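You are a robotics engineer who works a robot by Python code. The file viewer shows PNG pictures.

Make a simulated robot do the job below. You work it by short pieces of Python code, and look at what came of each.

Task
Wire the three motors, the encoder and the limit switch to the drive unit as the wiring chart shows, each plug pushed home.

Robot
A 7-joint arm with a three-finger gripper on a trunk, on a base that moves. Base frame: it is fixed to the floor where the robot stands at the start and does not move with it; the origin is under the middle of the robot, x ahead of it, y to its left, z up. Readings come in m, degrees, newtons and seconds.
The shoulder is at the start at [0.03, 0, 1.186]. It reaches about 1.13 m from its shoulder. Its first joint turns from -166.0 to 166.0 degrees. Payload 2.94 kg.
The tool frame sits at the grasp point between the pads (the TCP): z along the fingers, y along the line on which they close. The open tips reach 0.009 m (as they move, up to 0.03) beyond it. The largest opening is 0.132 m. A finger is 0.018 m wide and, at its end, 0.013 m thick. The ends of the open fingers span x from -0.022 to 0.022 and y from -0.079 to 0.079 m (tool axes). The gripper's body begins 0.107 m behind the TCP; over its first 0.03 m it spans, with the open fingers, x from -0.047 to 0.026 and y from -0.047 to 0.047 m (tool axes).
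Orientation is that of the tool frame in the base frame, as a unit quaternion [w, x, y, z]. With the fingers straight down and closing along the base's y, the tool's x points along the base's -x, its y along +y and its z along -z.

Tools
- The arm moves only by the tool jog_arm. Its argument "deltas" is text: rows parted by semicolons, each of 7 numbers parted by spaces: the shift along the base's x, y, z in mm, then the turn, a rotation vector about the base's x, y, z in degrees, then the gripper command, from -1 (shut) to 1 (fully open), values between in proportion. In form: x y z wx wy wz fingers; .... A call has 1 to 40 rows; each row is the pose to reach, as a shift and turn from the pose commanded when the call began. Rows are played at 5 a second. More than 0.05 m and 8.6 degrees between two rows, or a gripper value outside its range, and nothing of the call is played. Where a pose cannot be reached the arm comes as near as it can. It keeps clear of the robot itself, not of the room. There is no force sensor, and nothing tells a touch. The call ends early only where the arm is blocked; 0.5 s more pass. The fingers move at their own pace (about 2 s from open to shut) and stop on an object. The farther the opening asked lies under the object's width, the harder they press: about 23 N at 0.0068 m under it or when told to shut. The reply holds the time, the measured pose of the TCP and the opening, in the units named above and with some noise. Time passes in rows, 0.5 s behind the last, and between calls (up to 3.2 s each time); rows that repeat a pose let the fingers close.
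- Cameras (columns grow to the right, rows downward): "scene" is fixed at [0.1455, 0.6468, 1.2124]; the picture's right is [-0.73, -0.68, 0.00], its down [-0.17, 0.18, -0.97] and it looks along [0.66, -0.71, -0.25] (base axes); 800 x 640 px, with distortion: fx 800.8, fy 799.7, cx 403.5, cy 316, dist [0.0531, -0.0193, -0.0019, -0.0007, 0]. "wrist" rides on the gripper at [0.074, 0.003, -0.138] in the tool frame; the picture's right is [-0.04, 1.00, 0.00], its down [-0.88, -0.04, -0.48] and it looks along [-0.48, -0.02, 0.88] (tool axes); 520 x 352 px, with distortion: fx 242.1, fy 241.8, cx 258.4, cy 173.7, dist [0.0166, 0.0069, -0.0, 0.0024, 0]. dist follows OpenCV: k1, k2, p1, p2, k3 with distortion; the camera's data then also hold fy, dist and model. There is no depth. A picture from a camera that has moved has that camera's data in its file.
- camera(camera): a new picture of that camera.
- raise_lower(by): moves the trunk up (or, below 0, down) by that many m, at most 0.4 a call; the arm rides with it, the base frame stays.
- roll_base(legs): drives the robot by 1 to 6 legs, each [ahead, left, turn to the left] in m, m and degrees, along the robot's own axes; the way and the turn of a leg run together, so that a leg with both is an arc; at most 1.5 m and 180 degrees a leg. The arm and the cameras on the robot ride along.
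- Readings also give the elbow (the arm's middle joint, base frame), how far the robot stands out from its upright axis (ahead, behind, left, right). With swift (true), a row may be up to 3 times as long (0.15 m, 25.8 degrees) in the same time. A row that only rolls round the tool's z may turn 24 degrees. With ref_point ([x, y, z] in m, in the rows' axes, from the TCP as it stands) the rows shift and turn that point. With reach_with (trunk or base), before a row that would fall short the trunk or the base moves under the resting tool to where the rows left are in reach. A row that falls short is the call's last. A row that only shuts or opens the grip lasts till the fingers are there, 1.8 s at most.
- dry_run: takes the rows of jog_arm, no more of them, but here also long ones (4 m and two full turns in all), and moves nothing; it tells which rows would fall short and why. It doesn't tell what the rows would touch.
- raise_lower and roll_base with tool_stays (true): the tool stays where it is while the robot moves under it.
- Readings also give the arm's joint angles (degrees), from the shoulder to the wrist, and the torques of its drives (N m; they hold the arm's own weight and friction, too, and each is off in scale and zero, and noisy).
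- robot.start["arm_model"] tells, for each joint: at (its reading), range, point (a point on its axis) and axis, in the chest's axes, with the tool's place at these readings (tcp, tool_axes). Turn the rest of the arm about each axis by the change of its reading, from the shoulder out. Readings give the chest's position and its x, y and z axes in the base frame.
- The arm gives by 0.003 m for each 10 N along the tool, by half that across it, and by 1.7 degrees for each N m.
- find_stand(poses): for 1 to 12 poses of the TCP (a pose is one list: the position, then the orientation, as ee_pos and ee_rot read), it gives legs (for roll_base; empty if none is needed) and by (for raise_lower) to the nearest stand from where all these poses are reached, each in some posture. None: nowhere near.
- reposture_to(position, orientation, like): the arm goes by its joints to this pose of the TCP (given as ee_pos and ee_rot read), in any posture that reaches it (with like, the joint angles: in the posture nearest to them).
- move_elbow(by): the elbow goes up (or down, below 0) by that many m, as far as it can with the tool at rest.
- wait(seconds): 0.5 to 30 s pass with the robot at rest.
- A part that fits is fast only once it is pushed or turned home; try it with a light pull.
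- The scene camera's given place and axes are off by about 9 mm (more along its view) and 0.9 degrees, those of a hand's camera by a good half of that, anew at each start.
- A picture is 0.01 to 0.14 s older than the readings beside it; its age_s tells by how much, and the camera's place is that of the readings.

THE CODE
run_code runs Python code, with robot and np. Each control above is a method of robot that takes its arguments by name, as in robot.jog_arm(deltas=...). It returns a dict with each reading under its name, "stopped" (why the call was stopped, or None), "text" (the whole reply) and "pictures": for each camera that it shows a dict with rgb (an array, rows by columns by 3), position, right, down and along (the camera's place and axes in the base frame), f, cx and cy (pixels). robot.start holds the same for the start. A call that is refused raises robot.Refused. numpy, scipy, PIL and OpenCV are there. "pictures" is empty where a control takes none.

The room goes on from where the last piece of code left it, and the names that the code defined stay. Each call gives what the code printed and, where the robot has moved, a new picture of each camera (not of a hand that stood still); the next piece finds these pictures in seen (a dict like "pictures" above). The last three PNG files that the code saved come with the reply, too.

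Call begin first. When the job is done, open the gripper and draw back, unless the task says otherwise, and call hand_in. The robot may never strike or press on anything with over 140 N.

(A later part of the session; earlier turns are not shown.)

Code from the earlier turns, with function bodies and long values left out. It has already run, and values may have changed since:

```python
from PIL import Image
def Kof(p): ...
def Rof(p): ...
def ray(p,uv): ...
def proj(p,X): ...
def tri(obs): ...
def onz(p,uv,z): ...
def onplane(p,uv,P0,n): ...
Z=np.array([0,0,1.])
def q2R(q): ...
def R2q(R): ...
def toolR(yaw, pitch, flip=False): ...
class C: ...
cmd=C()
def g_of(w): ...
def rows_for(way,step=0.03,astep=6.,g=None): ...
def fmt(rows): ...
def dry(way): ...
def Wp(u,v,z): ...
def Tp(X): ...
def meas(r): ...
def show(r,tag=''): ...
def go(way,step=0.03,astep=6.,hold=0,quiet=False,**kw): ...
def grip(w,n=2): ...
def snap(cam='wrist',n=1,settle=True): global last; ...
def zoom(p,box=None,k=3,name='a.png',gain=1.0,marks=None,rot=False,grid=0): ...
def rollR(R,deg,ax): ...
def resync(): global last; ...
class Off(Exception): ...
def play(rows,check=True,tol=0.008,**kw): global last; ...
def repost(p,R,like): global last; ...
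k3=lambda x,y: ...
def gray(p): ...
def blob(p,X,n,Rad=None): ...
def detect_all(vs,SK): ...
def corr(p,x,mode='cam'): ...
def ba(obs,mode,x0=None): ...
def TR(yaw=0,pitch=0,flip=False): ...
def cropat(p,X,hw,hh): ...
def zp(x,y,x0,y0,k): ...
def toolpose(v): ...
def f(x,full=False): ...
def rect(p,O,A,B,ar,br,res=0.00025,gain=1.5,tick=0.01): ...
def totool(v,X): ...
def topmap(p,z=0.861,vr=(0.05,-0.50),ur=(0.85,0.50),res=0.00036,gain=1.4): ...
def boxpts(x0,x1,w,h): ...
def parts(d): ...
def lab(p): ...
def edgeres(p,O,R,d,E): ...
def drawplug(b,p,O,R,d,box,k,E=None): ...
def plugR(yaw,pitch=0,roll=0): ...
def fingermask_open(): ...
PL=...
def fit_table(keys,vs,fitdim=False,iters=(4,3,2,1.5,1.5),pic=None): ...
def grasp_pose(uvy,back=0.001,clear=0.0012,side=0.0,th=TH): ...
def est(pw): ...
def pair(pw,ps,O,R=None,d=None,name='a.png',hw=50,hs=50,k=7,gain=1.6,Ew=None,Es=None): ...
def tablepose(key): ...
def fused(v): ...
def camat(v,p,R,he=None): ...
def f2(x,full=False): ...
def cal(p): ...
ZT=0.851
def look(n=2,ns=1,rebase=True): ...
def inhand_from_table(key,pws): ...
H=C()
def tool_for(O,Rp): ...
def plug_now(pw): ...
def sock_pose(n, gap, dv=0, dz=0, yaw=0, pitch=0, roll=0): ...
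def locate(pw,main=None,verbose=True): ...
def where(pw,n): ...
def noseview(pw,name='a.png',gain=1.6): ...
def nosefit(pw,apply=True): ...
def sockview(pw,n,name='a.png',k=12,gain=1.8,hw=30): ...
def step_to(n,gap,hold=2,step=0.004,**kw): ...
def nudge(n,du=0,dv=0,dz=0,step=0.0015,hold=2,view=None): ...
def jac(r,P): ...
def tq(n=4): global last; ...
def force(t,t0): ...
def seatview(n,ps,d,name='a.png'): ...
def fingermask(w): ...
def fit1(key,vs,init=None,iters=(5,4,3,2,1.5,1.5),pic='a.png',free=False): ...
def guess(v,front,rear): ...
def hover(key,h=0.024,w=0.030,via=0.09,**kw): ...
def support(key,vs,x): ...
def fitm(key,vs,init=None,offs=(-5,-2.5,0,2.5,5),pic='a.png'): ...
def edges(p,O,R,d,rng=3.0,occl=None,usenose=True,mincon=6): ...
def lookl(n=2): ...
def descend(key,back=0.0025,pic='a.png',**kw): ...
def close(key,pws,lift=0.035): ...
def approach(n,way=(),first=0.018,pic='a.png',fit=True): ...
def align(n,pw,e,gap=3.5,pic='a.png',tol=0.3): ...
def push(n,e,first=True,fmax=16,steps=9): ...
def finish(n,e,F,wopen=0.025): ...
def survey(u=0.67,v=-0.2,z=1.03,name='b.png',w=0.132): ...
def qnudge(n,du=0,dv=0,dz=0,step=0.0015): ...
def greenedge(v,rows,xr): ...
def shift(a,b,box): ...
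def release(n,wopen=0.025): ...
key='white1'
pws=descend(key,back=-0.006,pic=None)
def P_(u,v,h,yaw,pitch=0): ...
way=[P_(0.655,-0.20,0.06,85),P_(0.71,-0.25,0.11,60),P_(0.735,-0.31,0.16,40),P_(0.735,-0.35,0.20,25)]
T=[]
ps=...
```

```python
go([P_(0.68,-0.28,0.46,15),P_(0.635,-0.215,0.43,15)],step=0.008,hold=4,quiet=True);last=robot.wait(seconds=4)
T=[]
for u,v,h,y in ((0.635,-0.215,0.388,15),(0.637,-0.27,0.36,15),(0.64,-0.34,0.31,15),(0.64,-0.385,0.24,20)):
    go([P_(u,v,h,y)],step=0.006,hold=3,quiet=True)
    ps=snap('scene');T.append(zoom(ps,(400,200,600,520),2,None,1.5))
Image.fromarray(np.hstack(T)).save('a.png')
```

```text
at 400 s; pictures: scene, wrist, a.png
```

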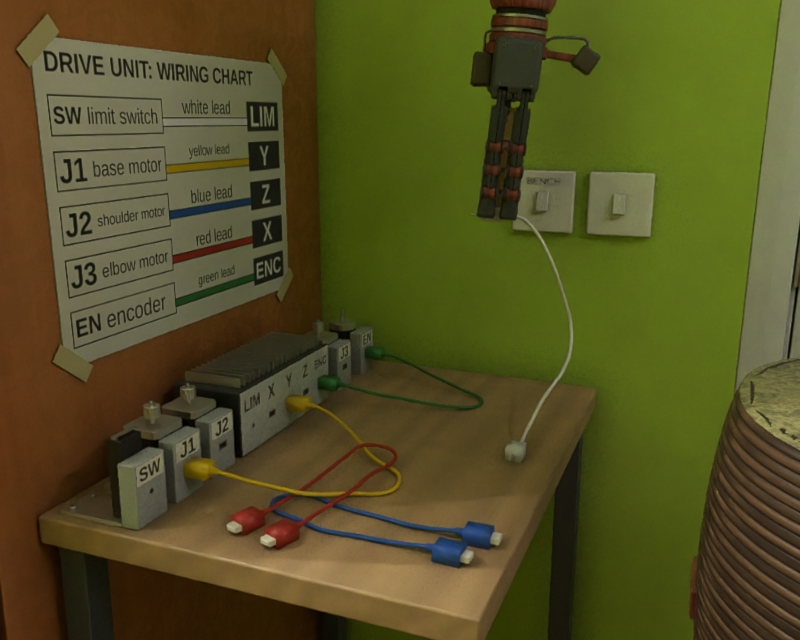

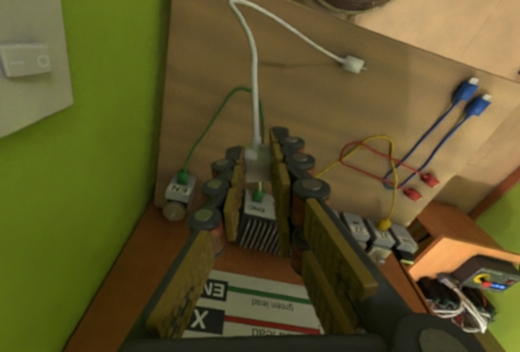

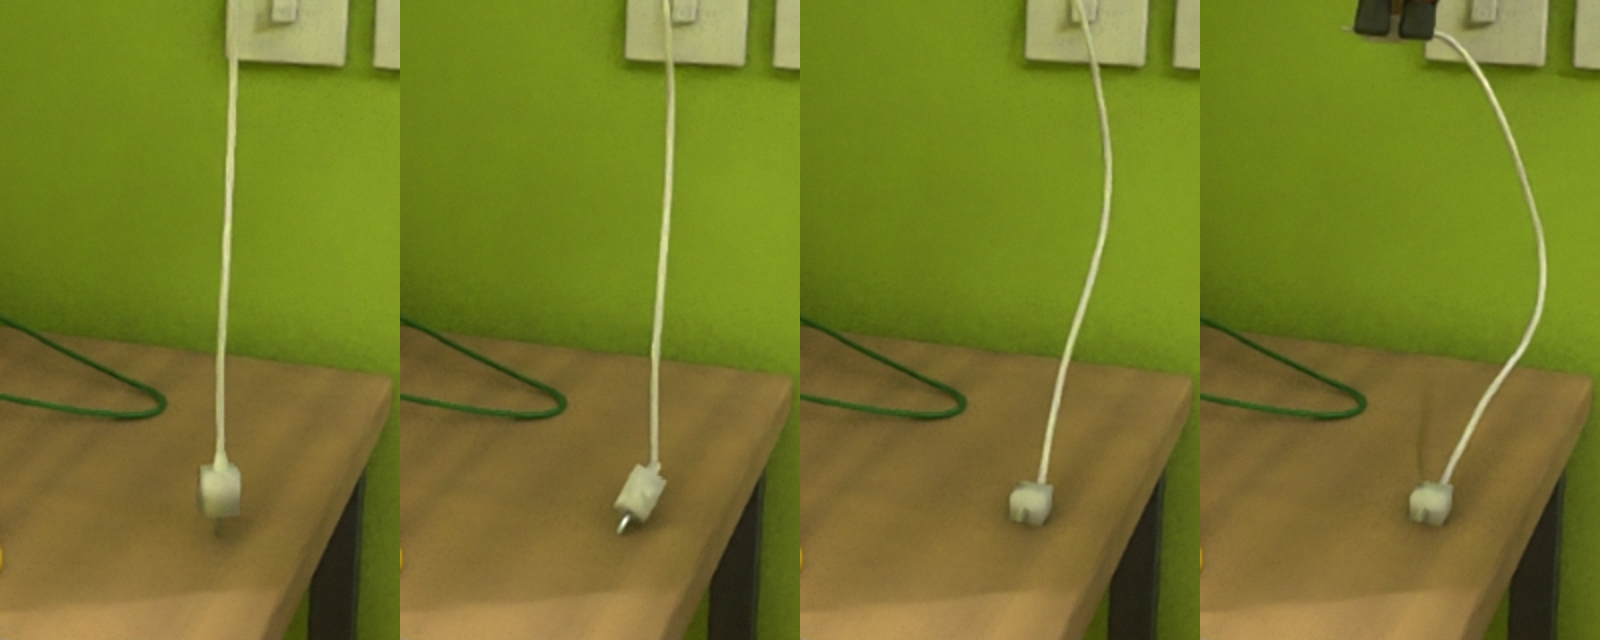

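```python
go([P_(0.655,-0.37,0.18,35),P_(0.645,-0.33,0.11,60),P_(0.62,-0.275,0.05,85),P_(0.608,-0.255,0.015,95)],step=0.008,hold=2,quiet=True)
pw=lookl();go([P_(0.608,-0.255,0.0005,95)],step=0.004,hold=2);pw=lookl();print(Tp(plug_now(pw)[0]))
```

```text
TCP [ 0.6079 -0.2719  0.8977] -cmd [-1.3  1.2  0.7] w 0.018 ['J2', 'SW']
 t 409.7 T [ 0.612  -0.2742  0.8826] err mm [ 2.9 -1.1  0. ] rot err [-0.2  -0.5   0.03] w 0.018 q [21.4, 9.9, 43.0, 104.2, 11.3, 25.2, -127.6] stop None
TCP [ 0.6097 -0.2737  0.8824] -cmd [ 0.5 -0.6 -0.1] w 0.018 ['J2']
[ 0.6086 -0.2557  0.8583]
at 410 s; pictures: scene, wrist
```

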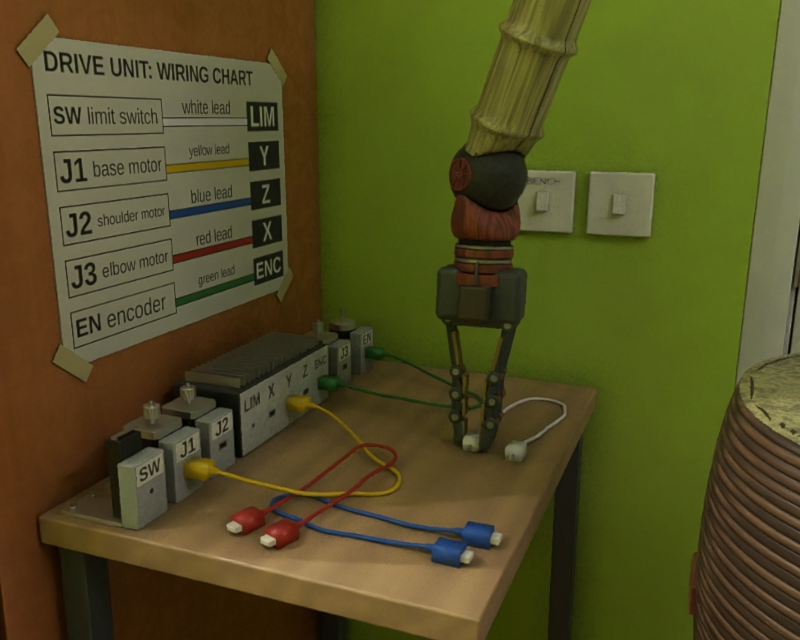

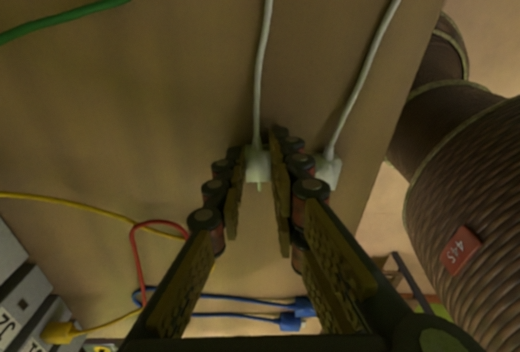

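```python
grip(0.028,n=4);go([(cmd.p+Z*0.03,cmd.R,None,0.01),(cmd.p+Z*0.10,cmd.R)],quiet=True)
PL['white1']=[0.6086,-0.2557,95]
pw,ps=survey(0.69,-0.07,1.0)
zoom(pw,(130,0,400,230),5,'a.png',1.2);
```

```text
grip t 411.6 T [ 0.6126 -0.2728  0.8823] err mm [ 2.9  0.9 -0.1] rot err [ 0.    0.05 -0.06] w 0.0284 q [21.5, 10.0, 43.0, 104.1, 11.3, 25.3, -127.7] stop None
TCP [ 0.6918 -0.0703  0.9986] -cmd [ 1.8 -0.3 -1.4] rot [0.2  0.07 0.15] w 0.132
at 419 s; pictures: scene, wrist, b.png, a.png
```

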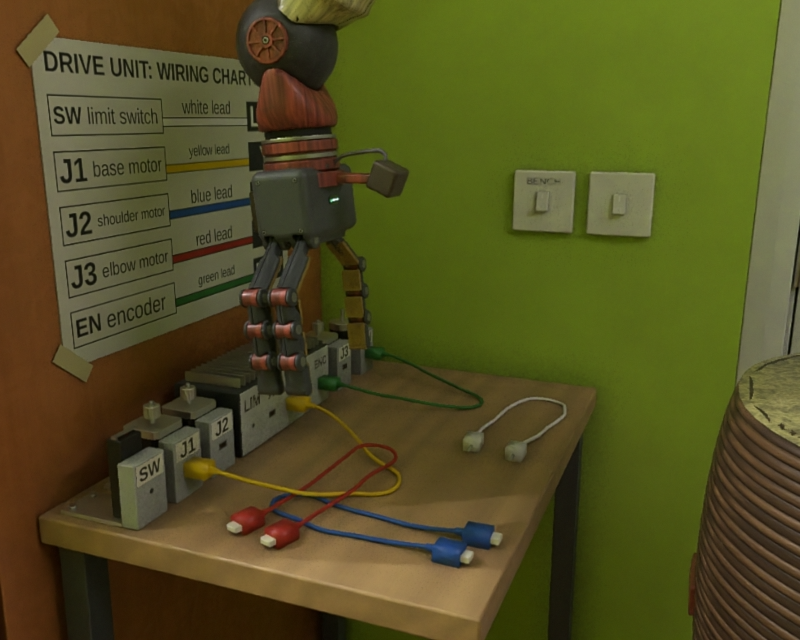

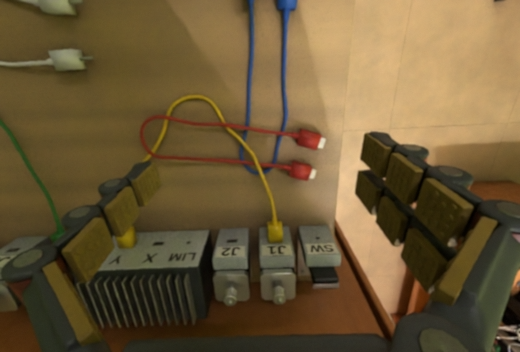

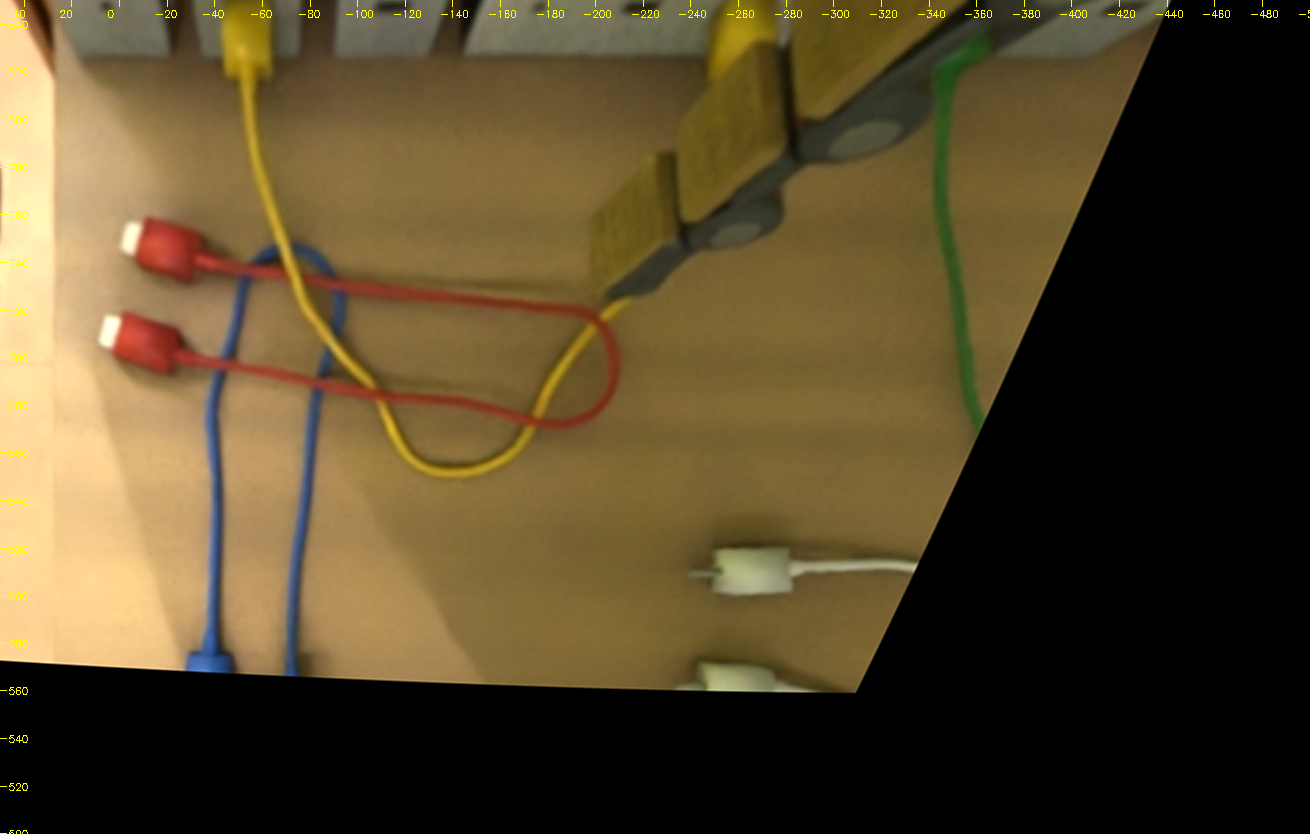

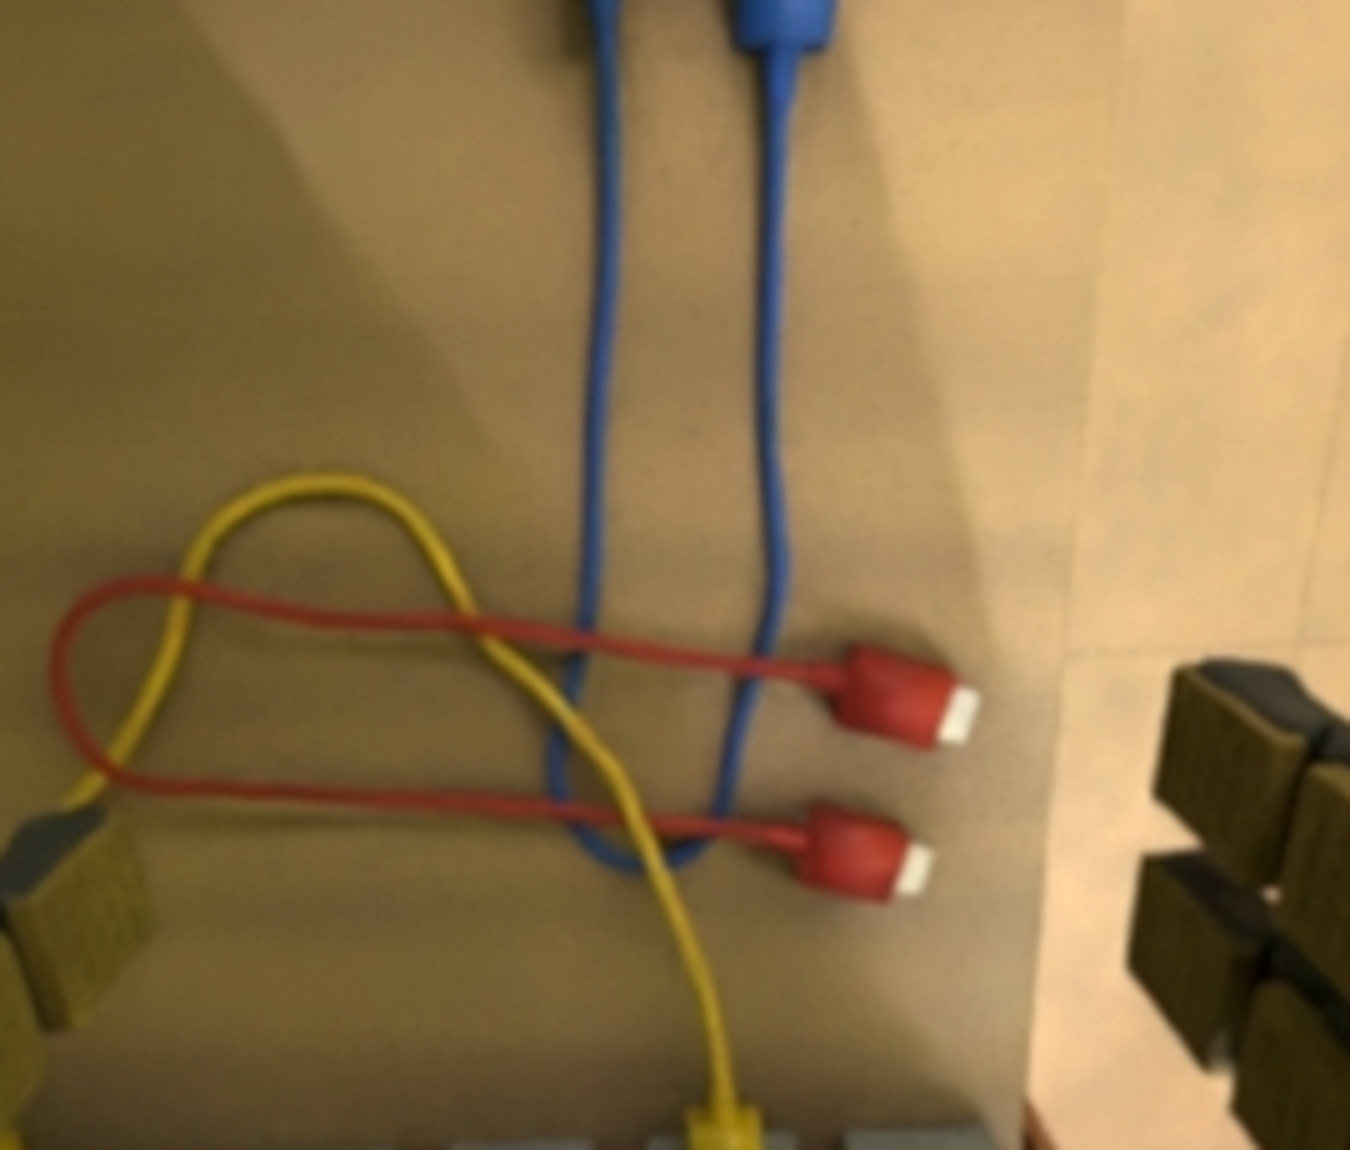

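```python
pw_a,ps_a=pw,ps
key='red2';fitm(key,[pw,ps],guess(pw,(319,142),(297,137)),offs=(-2,0,2),pic=None)
fitm('red1',[pw,ps],guess(pw,(310,173),(290,170)),offs=(-2,0,2),pic=None)
grip(0.028,n=3)
GK=dict(th=1.5,clear=0.0036)
pw=hover(key,back=0.003,w=0.028,**GK);fitm(key,[pw,pw_a,ps_a],offs=(-1,0,1),pic='b.png')
pws=descend(key,back=0.003,**GK)
```

```text
[np.float64(55.6), np.float64(55.6), np.float64(55.6)]
red2 [ 0.7096  0.0001 72.0689 -0.     -0.0001 -0.    ] rms 0.35 [44, 51]
[np.float64(47.4), np.float64(47.4), np.float64(47.5)]
red1 [ 0.7492 -0.0087 73.4137 -0.     -0.0001  0.    ] rms 0.36 [40, 47]
grip t 421.1 T [ 0.6923 -0.0699  1.0007] err mm [0.6 0.4 2.1] rot err [-0.09 -0.13  0.11] w 0.0276 q [-7.3, 10.1, 31.1, 98.1, 1.0, 46.4, 5.7] stop None
TCP [ 0.699  -0.0247  0.9093] -cmd [-2.7 -0.3  1.4] rot [-0.09  0.06 -0.13] w 0.0276
[np.float64(81.1), np.float64(81.1), np.float64(81.1)]
red2 [ 0.7088 -0.     70.9487 -0.     -0.     -0.0001] rms 0.45 [64, 44, 50]
TCP [ 0.7022 -0.024   0.8842] -cmd [ 1.8  0.4 -0.2] w 0.0276 ['SW']
red2 [ 0.7094  0.0003 71.8096 -0.     -0.      0.    ] rms 0.20 [70]
grasp error (tool mm) [0.4 0.9 0.3]
TCP [ 0.701  -0.0241  0.8835] -cmd [-0.1  0.  -0.4] w 0.0276 ['SW']
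red2 [ 0.7092 -0.     71.6977 -0.     -0.     -0.    ] rms 0.15 [70]
grasp error (tool mm) [-0.  -0.1 -0.4]
red2 [ 0.7092 -0.     71.7044 -0.     -0.     -0.    ] rms 0.16 [70]
at 429 s; pictures: scene, wrist, b.png, a.png
```

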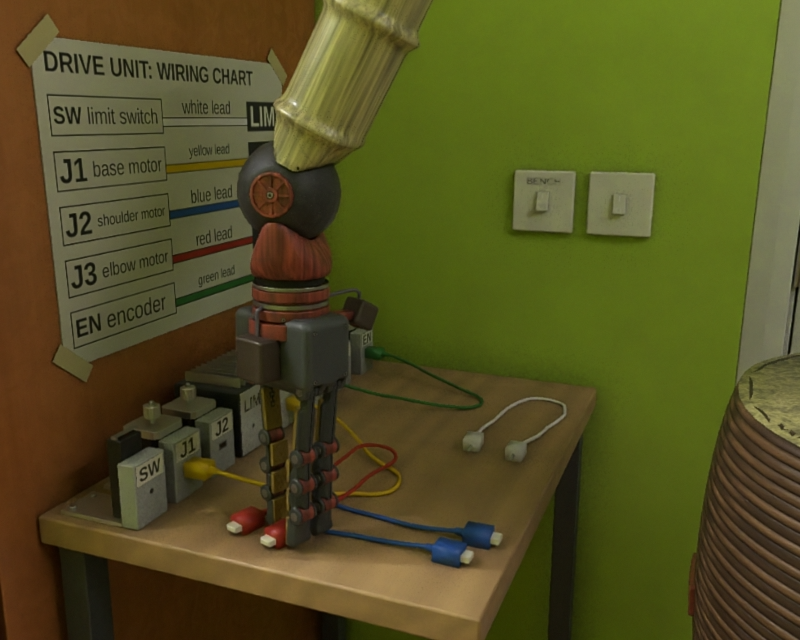

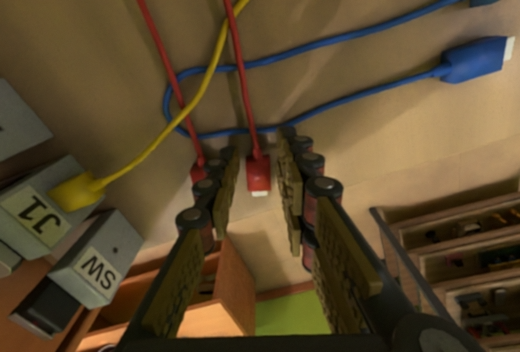

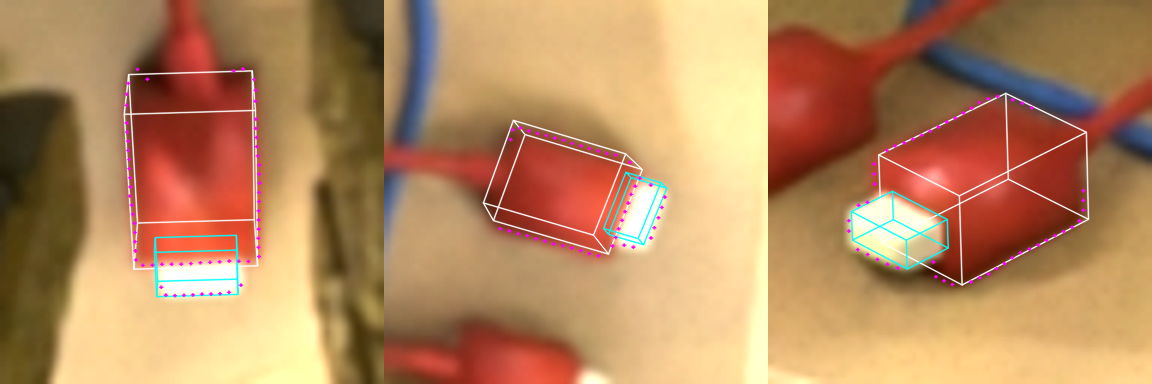

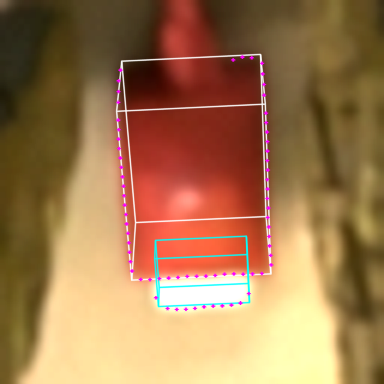

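```python
close(key,pws,lift=0.03)
T=[]
go([P_(0.72,-0.03,0.10,60),P_(0.76,-0.09,0.19,40)],step=0.012,quiet=True)
for u,v,h,y in ((0.79,-0.135,0.26,25),(0.80,-0.14,0.32,20),(0.80,-0.14,0.365,20)):
    go([P_(u,v,h,y)],step=0.006,hold=3,quiet=True)
    ps=snap('scene');T.append(zoom(ps,(170,300,440,570),2,None,1.5))
Image.fromarray(np.hstack(T)).save('a.png')
```

```text
grip t 430.6 T [ 0.7024 -0.0241  0.8854] err mm [1.3 0.  1.9] rot err [ 0.17 -0.11 -0.48] w 0.0181 q [-11.8, 17.0, 38.5, 96.3, 3.2, 27.1, -62.8] stop None
TCP [ 0.7009 -0.0246  0.8844] -cmd [-0.1 -0.5  0.9] w 0.0181 ['SW']
[[-24.7822  -0.1011  26.1442]
 [-25.1985   0.1666  27.1068]]
in hand [-24.9903  -0.4     26.6255] pitch 1.5264322823433285
at 446 s; pictures: scene, wrist, a.png
```

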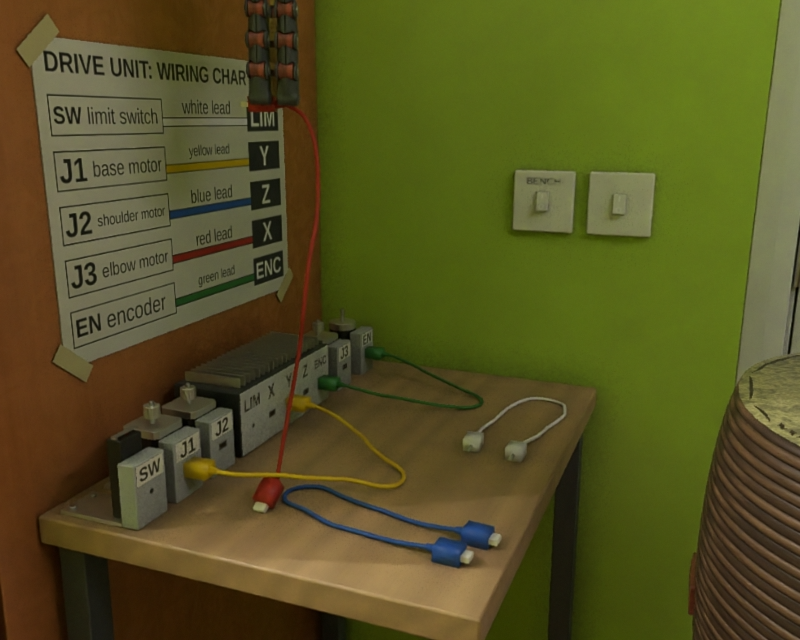

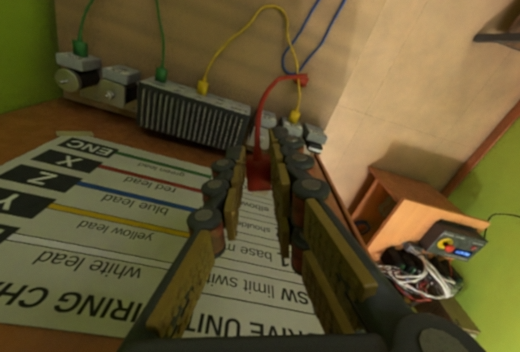

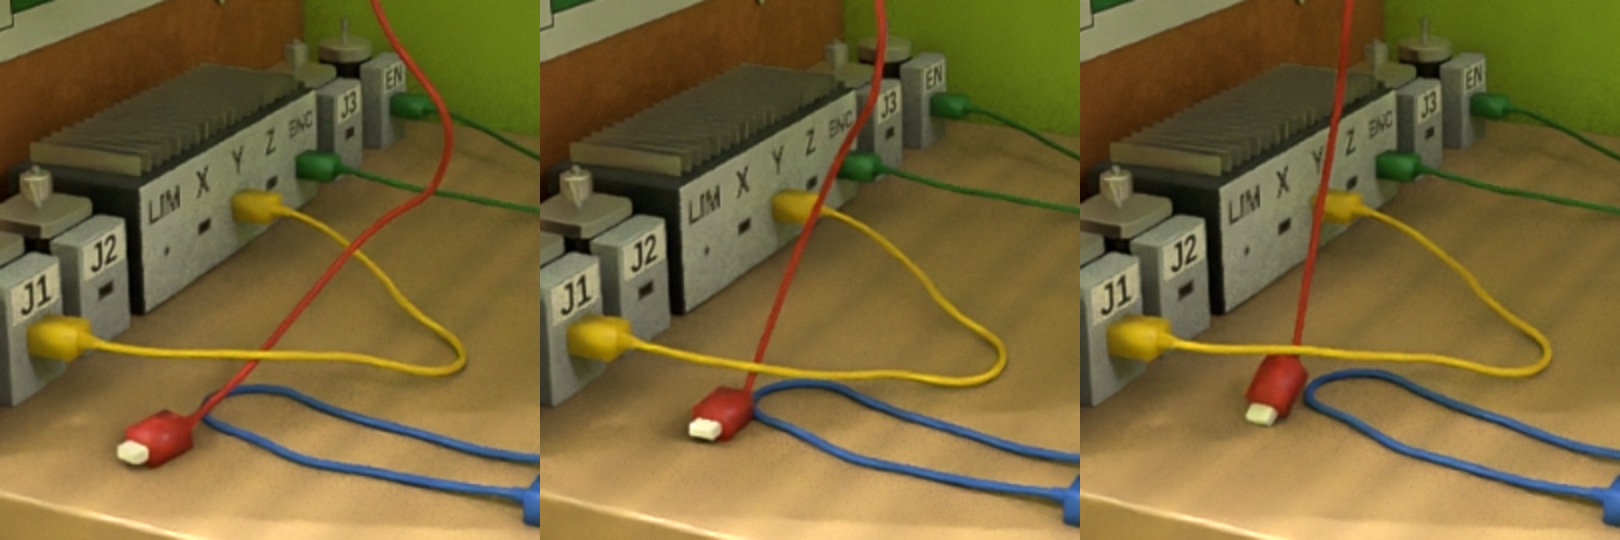

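```python
T=[]
for u,v,h,y in ((0.80,-0.16,0.385,20),(0.80,-0.17,0.41,20),(0.80,-0.17,0.46,20)):
    go([P_(u,v,h,y)],step=0.004,hold=4,quiet=True);print(last['joint torques'])
    ps=snap('scene');T.append(zoom(ps,(170,300,440,570),2,None,1.5))
Image.fromarray(np.hstack(T)).save('a.png')
```

```text
[0.09, -22.91, -23.39, -14.25, 0.13, -0.12, 0.16]
[-0.13, -23.2, -23.42, -14.48, 0.13, -0.07, 0.18]
[0.2, -23.33, -22.79, -14.13, 0.09, -0.14, 0.21]
at 456 s; pictures: scene, wrist, a.png
```

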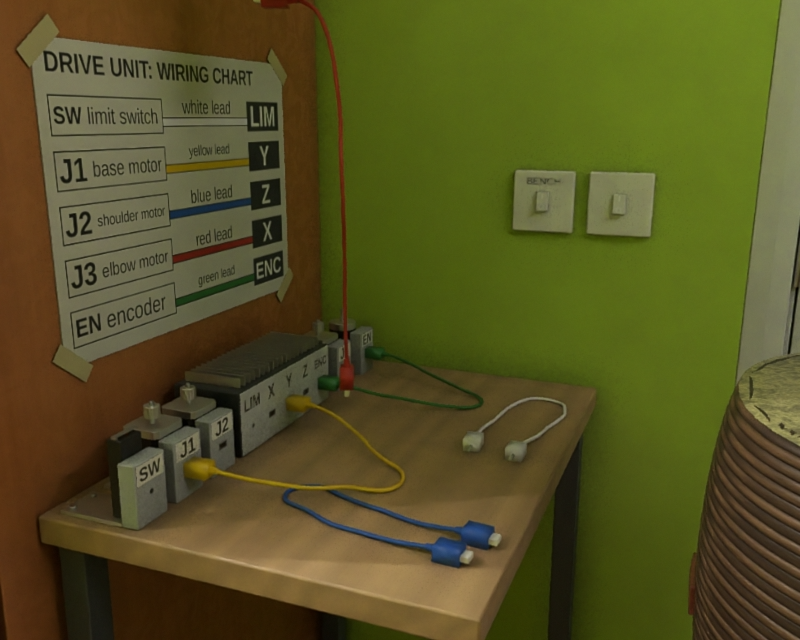

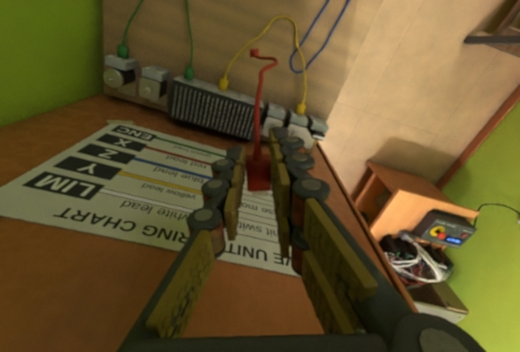

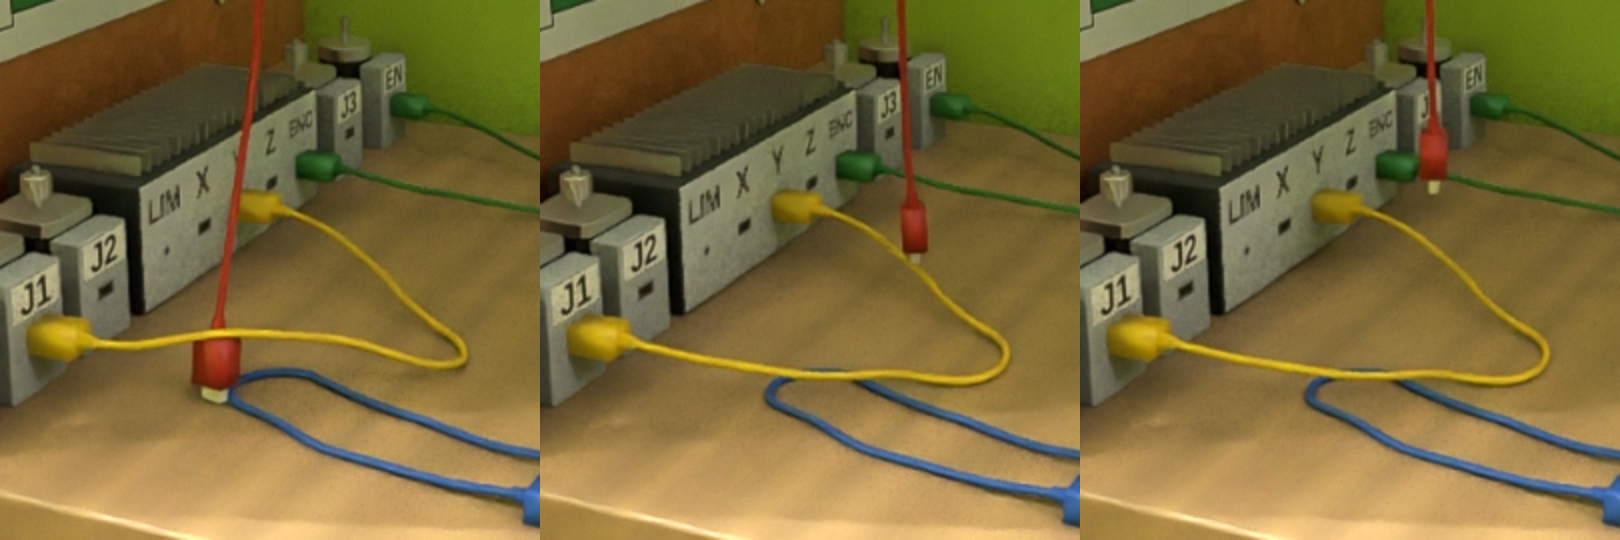

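```python
go([P_(0.70,-0.14,0.46,35),P_(0.635,-0.125,0.43,45)],step=0.006,hold=4,quiet=True);last=robot.wait(seconds=8)
pw,ps=look(ns=1)
Image.fromarray(np.hstack([zoom(ps,(400,380,560,540),4,None,1.5),zoom(pw,(170,0,330,160),4,None,1.5,grid=10)])).save('a.png')
```

```text
TCP [ 0.6169 -0.1421  1.3135] -cmd [ 0.4  0.8 -0.4] rot [-0.06  0.02  0.21] w 0.0181
at 472 s; pictures: scene, wrist, a.png
```

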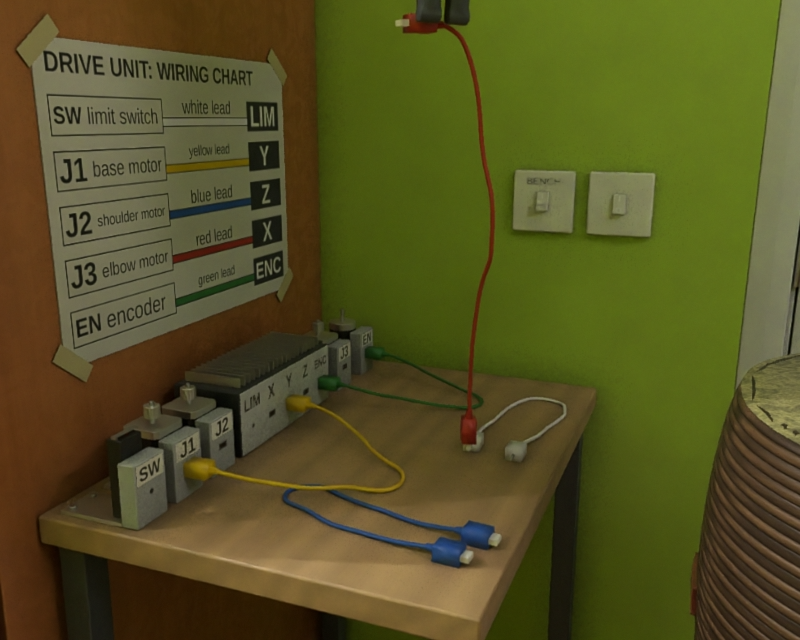

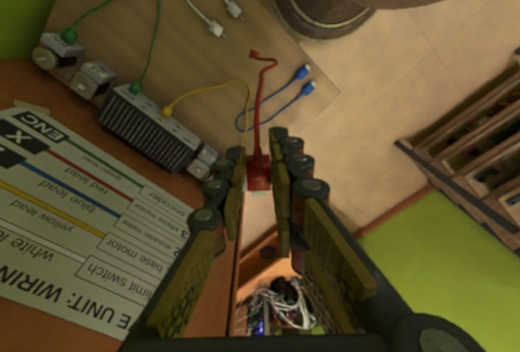

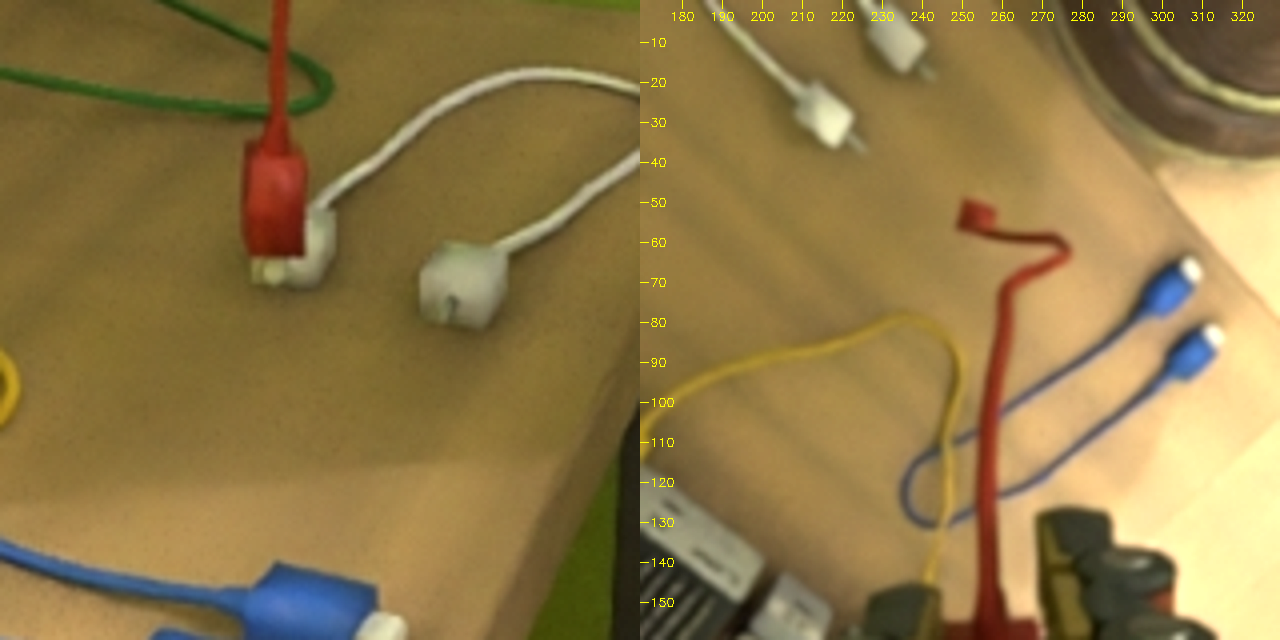

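```python
X,err=tri([(ps,(468.5,429)),(pw,(253.5,53))]);print(Tp(X),err)
T=[]
for u,v,h,y in ((0.635,-0.125,0.395,40),(0.675,-0.098,0.372,40),(0.72,-0.07,0.335,40),(0.75,-0.07,0.27,35)):
    go([P_(u,v,h,y)],step=0.005,hold=3,quiet=True)
    ps=snap('scene');T.append(zoom(ps,(400,400,530,530),3,None,1.5))
Image.fromarray(np.hstack(T)).save('a.png')
```

```text
[ 0.5888 -0.1802  0.909 ] [array([0.5, 0.1]), array([-0.1,  0.3])]
at 486 s; pictures: scene, wrist, a.png
```

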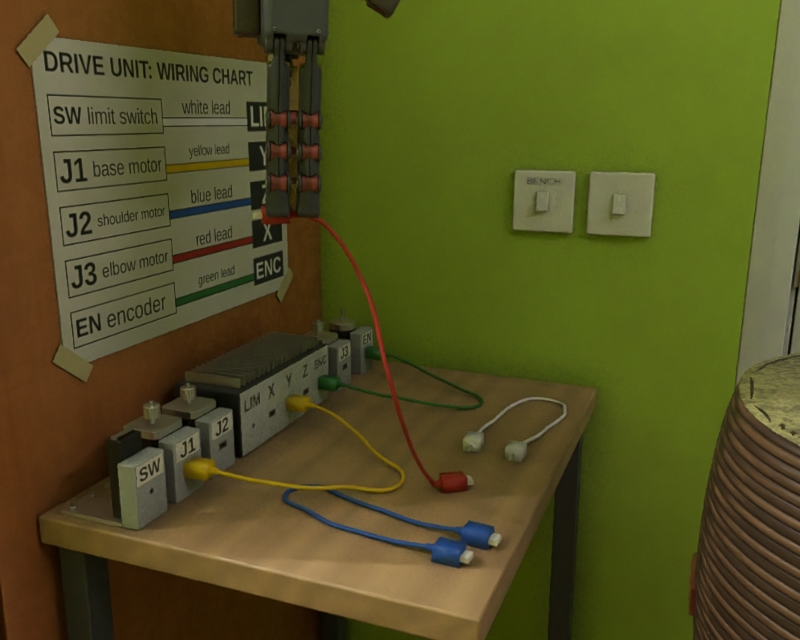

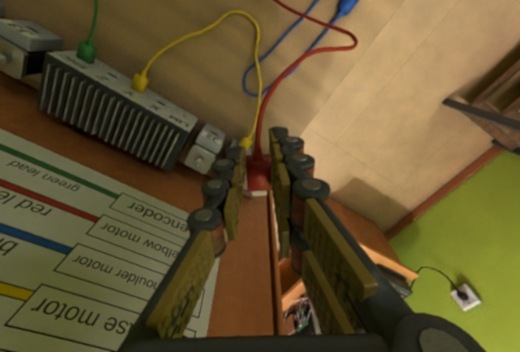

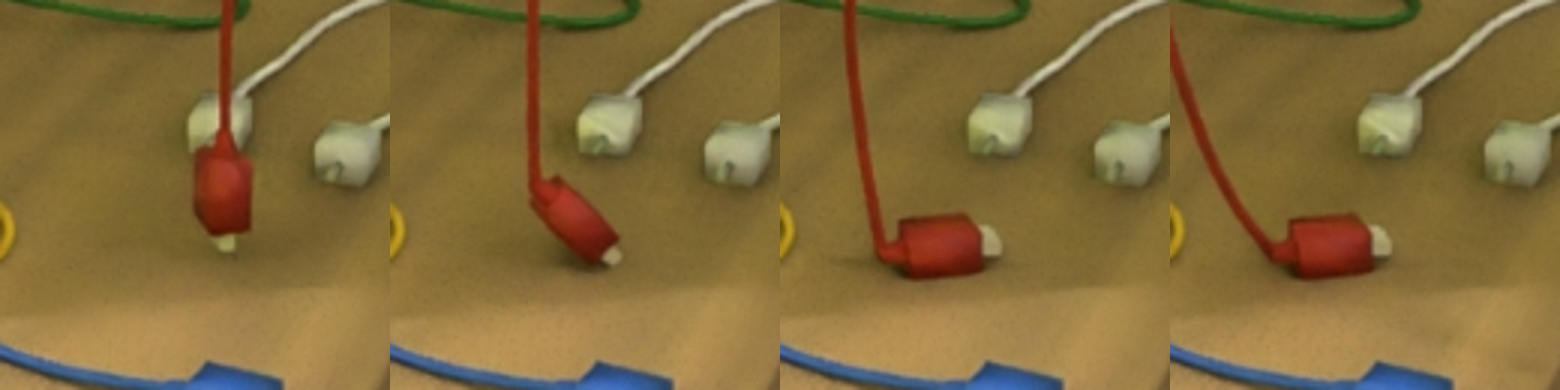

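```python
go([P_(0.78,-0.12,0.19,20),P_(0.795,-0.18,0.10,5)],step=0.012,quiet=True)
pw,e=approach('X',[P_(0.80,-0.2087,0.05,0)])
```

```text
locate [('J3', [0.16, 0.13]), ('Z', [-0.13, -0.02]), ('J2', [0.14, -0.15])] shift [-0.08  1.06 -0.27]
nose tip - X: du -17.94 dv 0.34 dz 0.54 mm; yaw -0.12 pitch -0.27 roll 0.17
nose: y centre 0.08 width 12.25 (con 3 5); tip 7.58 (model 7.50, con 3); body edge 2.81 (con 8)
locate [('J3', [0.2, 0.03]), ('Z', [-0.16, 0.05]), ('J2', [-0.03, -0.11])] shift [ 0.24  0.08 -0.88]
nose tip - X: du -10.09 dv -0.31 dz 0.38 mm; yaw -0.07 pitch 0.46 roll 0.02
locate [('J3', [0.1, -0.04]), ('Z', [-0.09, 0.04]), ('J2', [0.02, 0.04])] shift [ 0.41  0.22 -0.19]
lag [-0.52  0.46  0.45] torques [0.4, -28.85, -24.27, -10.31, 0.07, -0.12, 0.19]
nose tip - X: du -2.95 dv -0.40 dz -0.01 mm; yaw -0.10 pitch 0.39 roll -0.03
locate [('J3', [-0.06, 0.02]), ('Z', [-0.0, 0.02]), ('J2', [0.09, -0.06])] shift [-0.44  0.23  0.54]
lag [ 0.3  -0.29  0.14] torques [0.19, -29.18, -24.08, -10.19, 0.04, -0.11, 0.18]
nose tip - X: du -3.05 dv 0.42 dz 0.25 mm; yaw -0.09 pitch 0.40 roll 0.02
locate [('J3', [0.02, 0.05]), ('Z', [-0.06, 0.03]), ('J2', [0.07, -0.14])] shift [-0.47  0.24  0.01]
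lag [-0.06 -0.44 -0.67] torques [0.55, -28.94, -24.15, -10.18, 0.03, -0.08, 0.18]
nose tip - X: du -2.82 dv 0.48 dz 1.04 mm; yaw -0.15 pitch 0.44 roll -0.05
locate [('J3', [-0.03, 0.07]), ('Z', [0.04, 0.08]), ('J2', [-0.05, -0.01])] shift [ 0.7  -0.34  0.46]
lag [-0.13  0.85 -0.05] torques [0.21, -28.76, -24.23, -10.45, 0.02, -0.08, 0.17]
nose tip - X: du -2.49 dv -0.67 dz 0.44 mm; yaw -0.07 pitch 0.45 roll 0.02
at 500 s; pictures: scene, wrist, b.png, a.png
```

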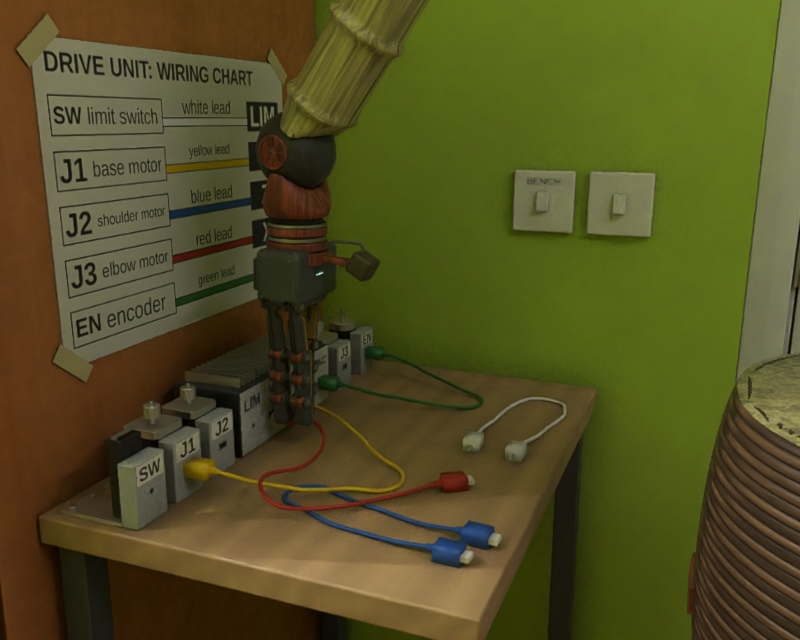

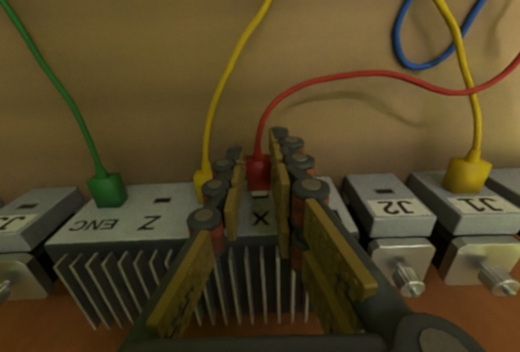

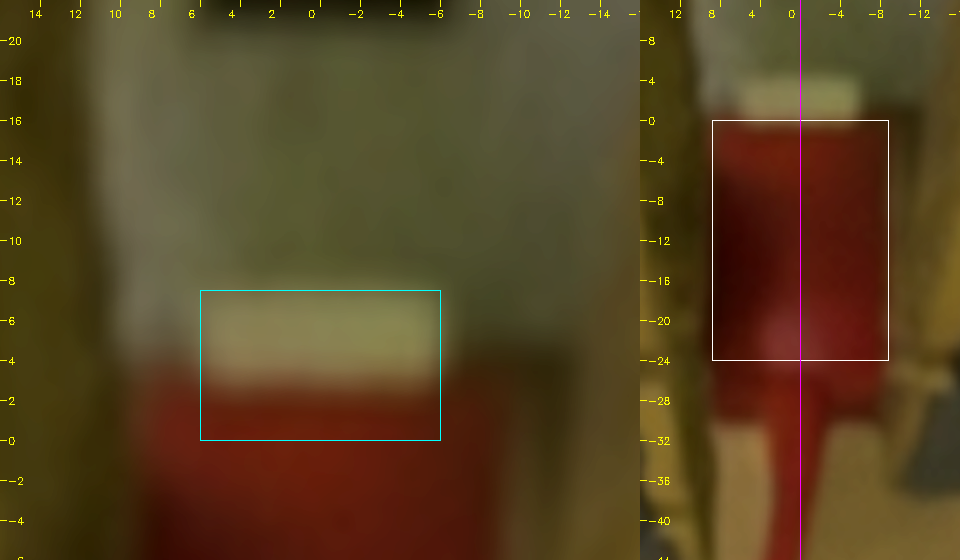

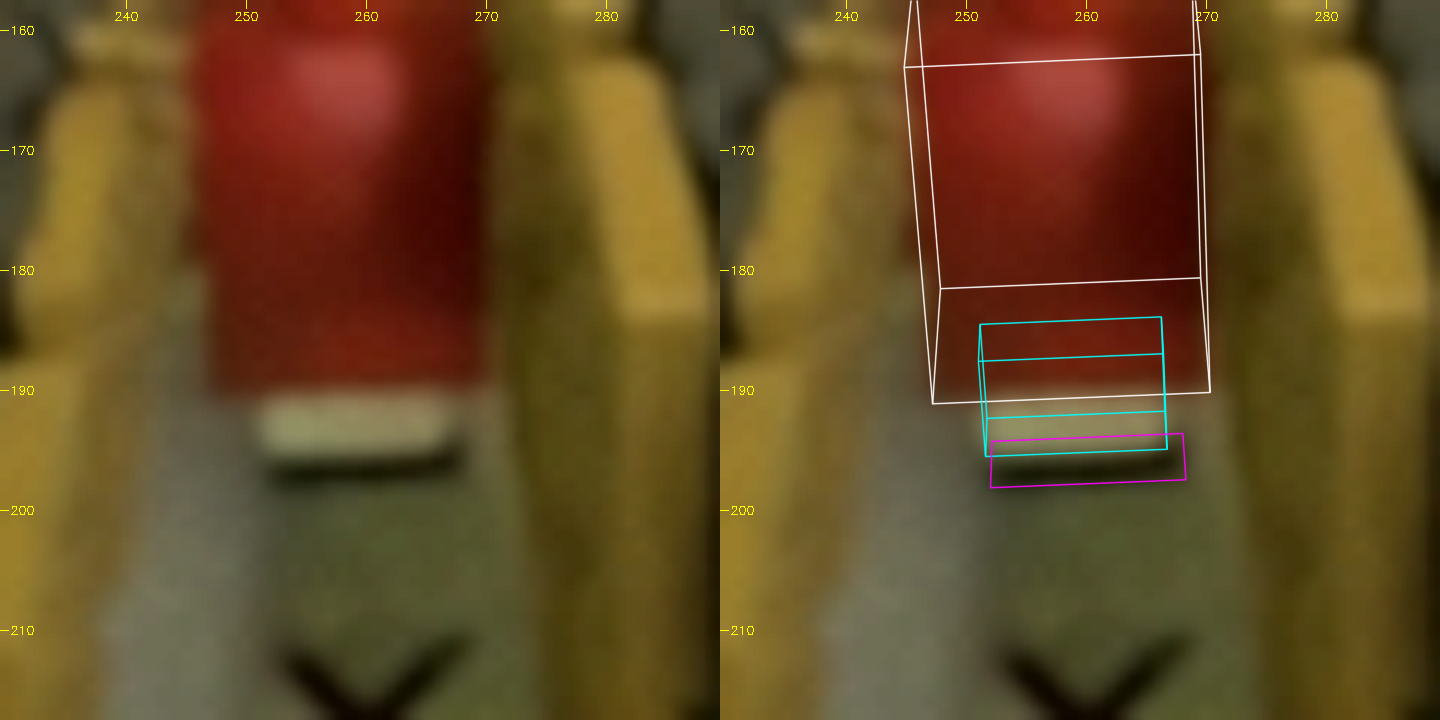

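```python
H.T0=tq(3)
pw,e,F=qnudge('X',1.3,0.65,0.0)
if abs(e[1]-0.2)>0.55 or abs(e[2]-0.4)>0.55: pw,e,F=qnudge('X',0.3,0.7*(0.2-e[1]),0.7*(0.4-e[2]))
pw,e,F,ok=push('X',e,first=False,steps=9);sockview(pw,'X')
```

```text
move   1.3  0.7  0.0 | depth -1.69 dv 0.60 dz 0.80 | F [-0.6  0.1  1.6] ['J3', 'Z', 'J2']
move   3.5  0.0  0.0 | depth 0.66 dv 0.47 dz 0.64 | F [-3.9 -0.5  2.9] ['J3', 'Z', 'J2']
move   2.5  0.0  0.0 | depth 2.16 dv 0.41 dz 0.74 | F [-7.9 -0.1  3.4] ['Z', 'J2']
move   2.5  0.0  0.4 | depth 2.70 dv 0.44 dz 0.75 | F [-9.5 -0.9  2.8] ['Z', 'J2']
move   2.5  0.0  0.0 | depth 6.91 dv 0.26 dz 0.62 | F [-7.7 -0.6  4.2] ['Z', 'J2']
move   2.5  0.0  0.6 | depth 6.98 dv 0.18 dz 0.55 | F [-9.6 -1.3  3.3] ['Z', 'J2']
move   2.5  0.0  0.0 | depth 7.02 dv 0.27 dz 0.57 | F [-15.5  -1.    4.5] ['Z', 'J2']
move   2.5  0.0  0.0 | depth 7.57 dv 0.18 dz -0.22 | F [-22.1  -1.9   5.7] ['Z', 'J2']
home
at 520 s; pictures: scene, wrist, a.png
```

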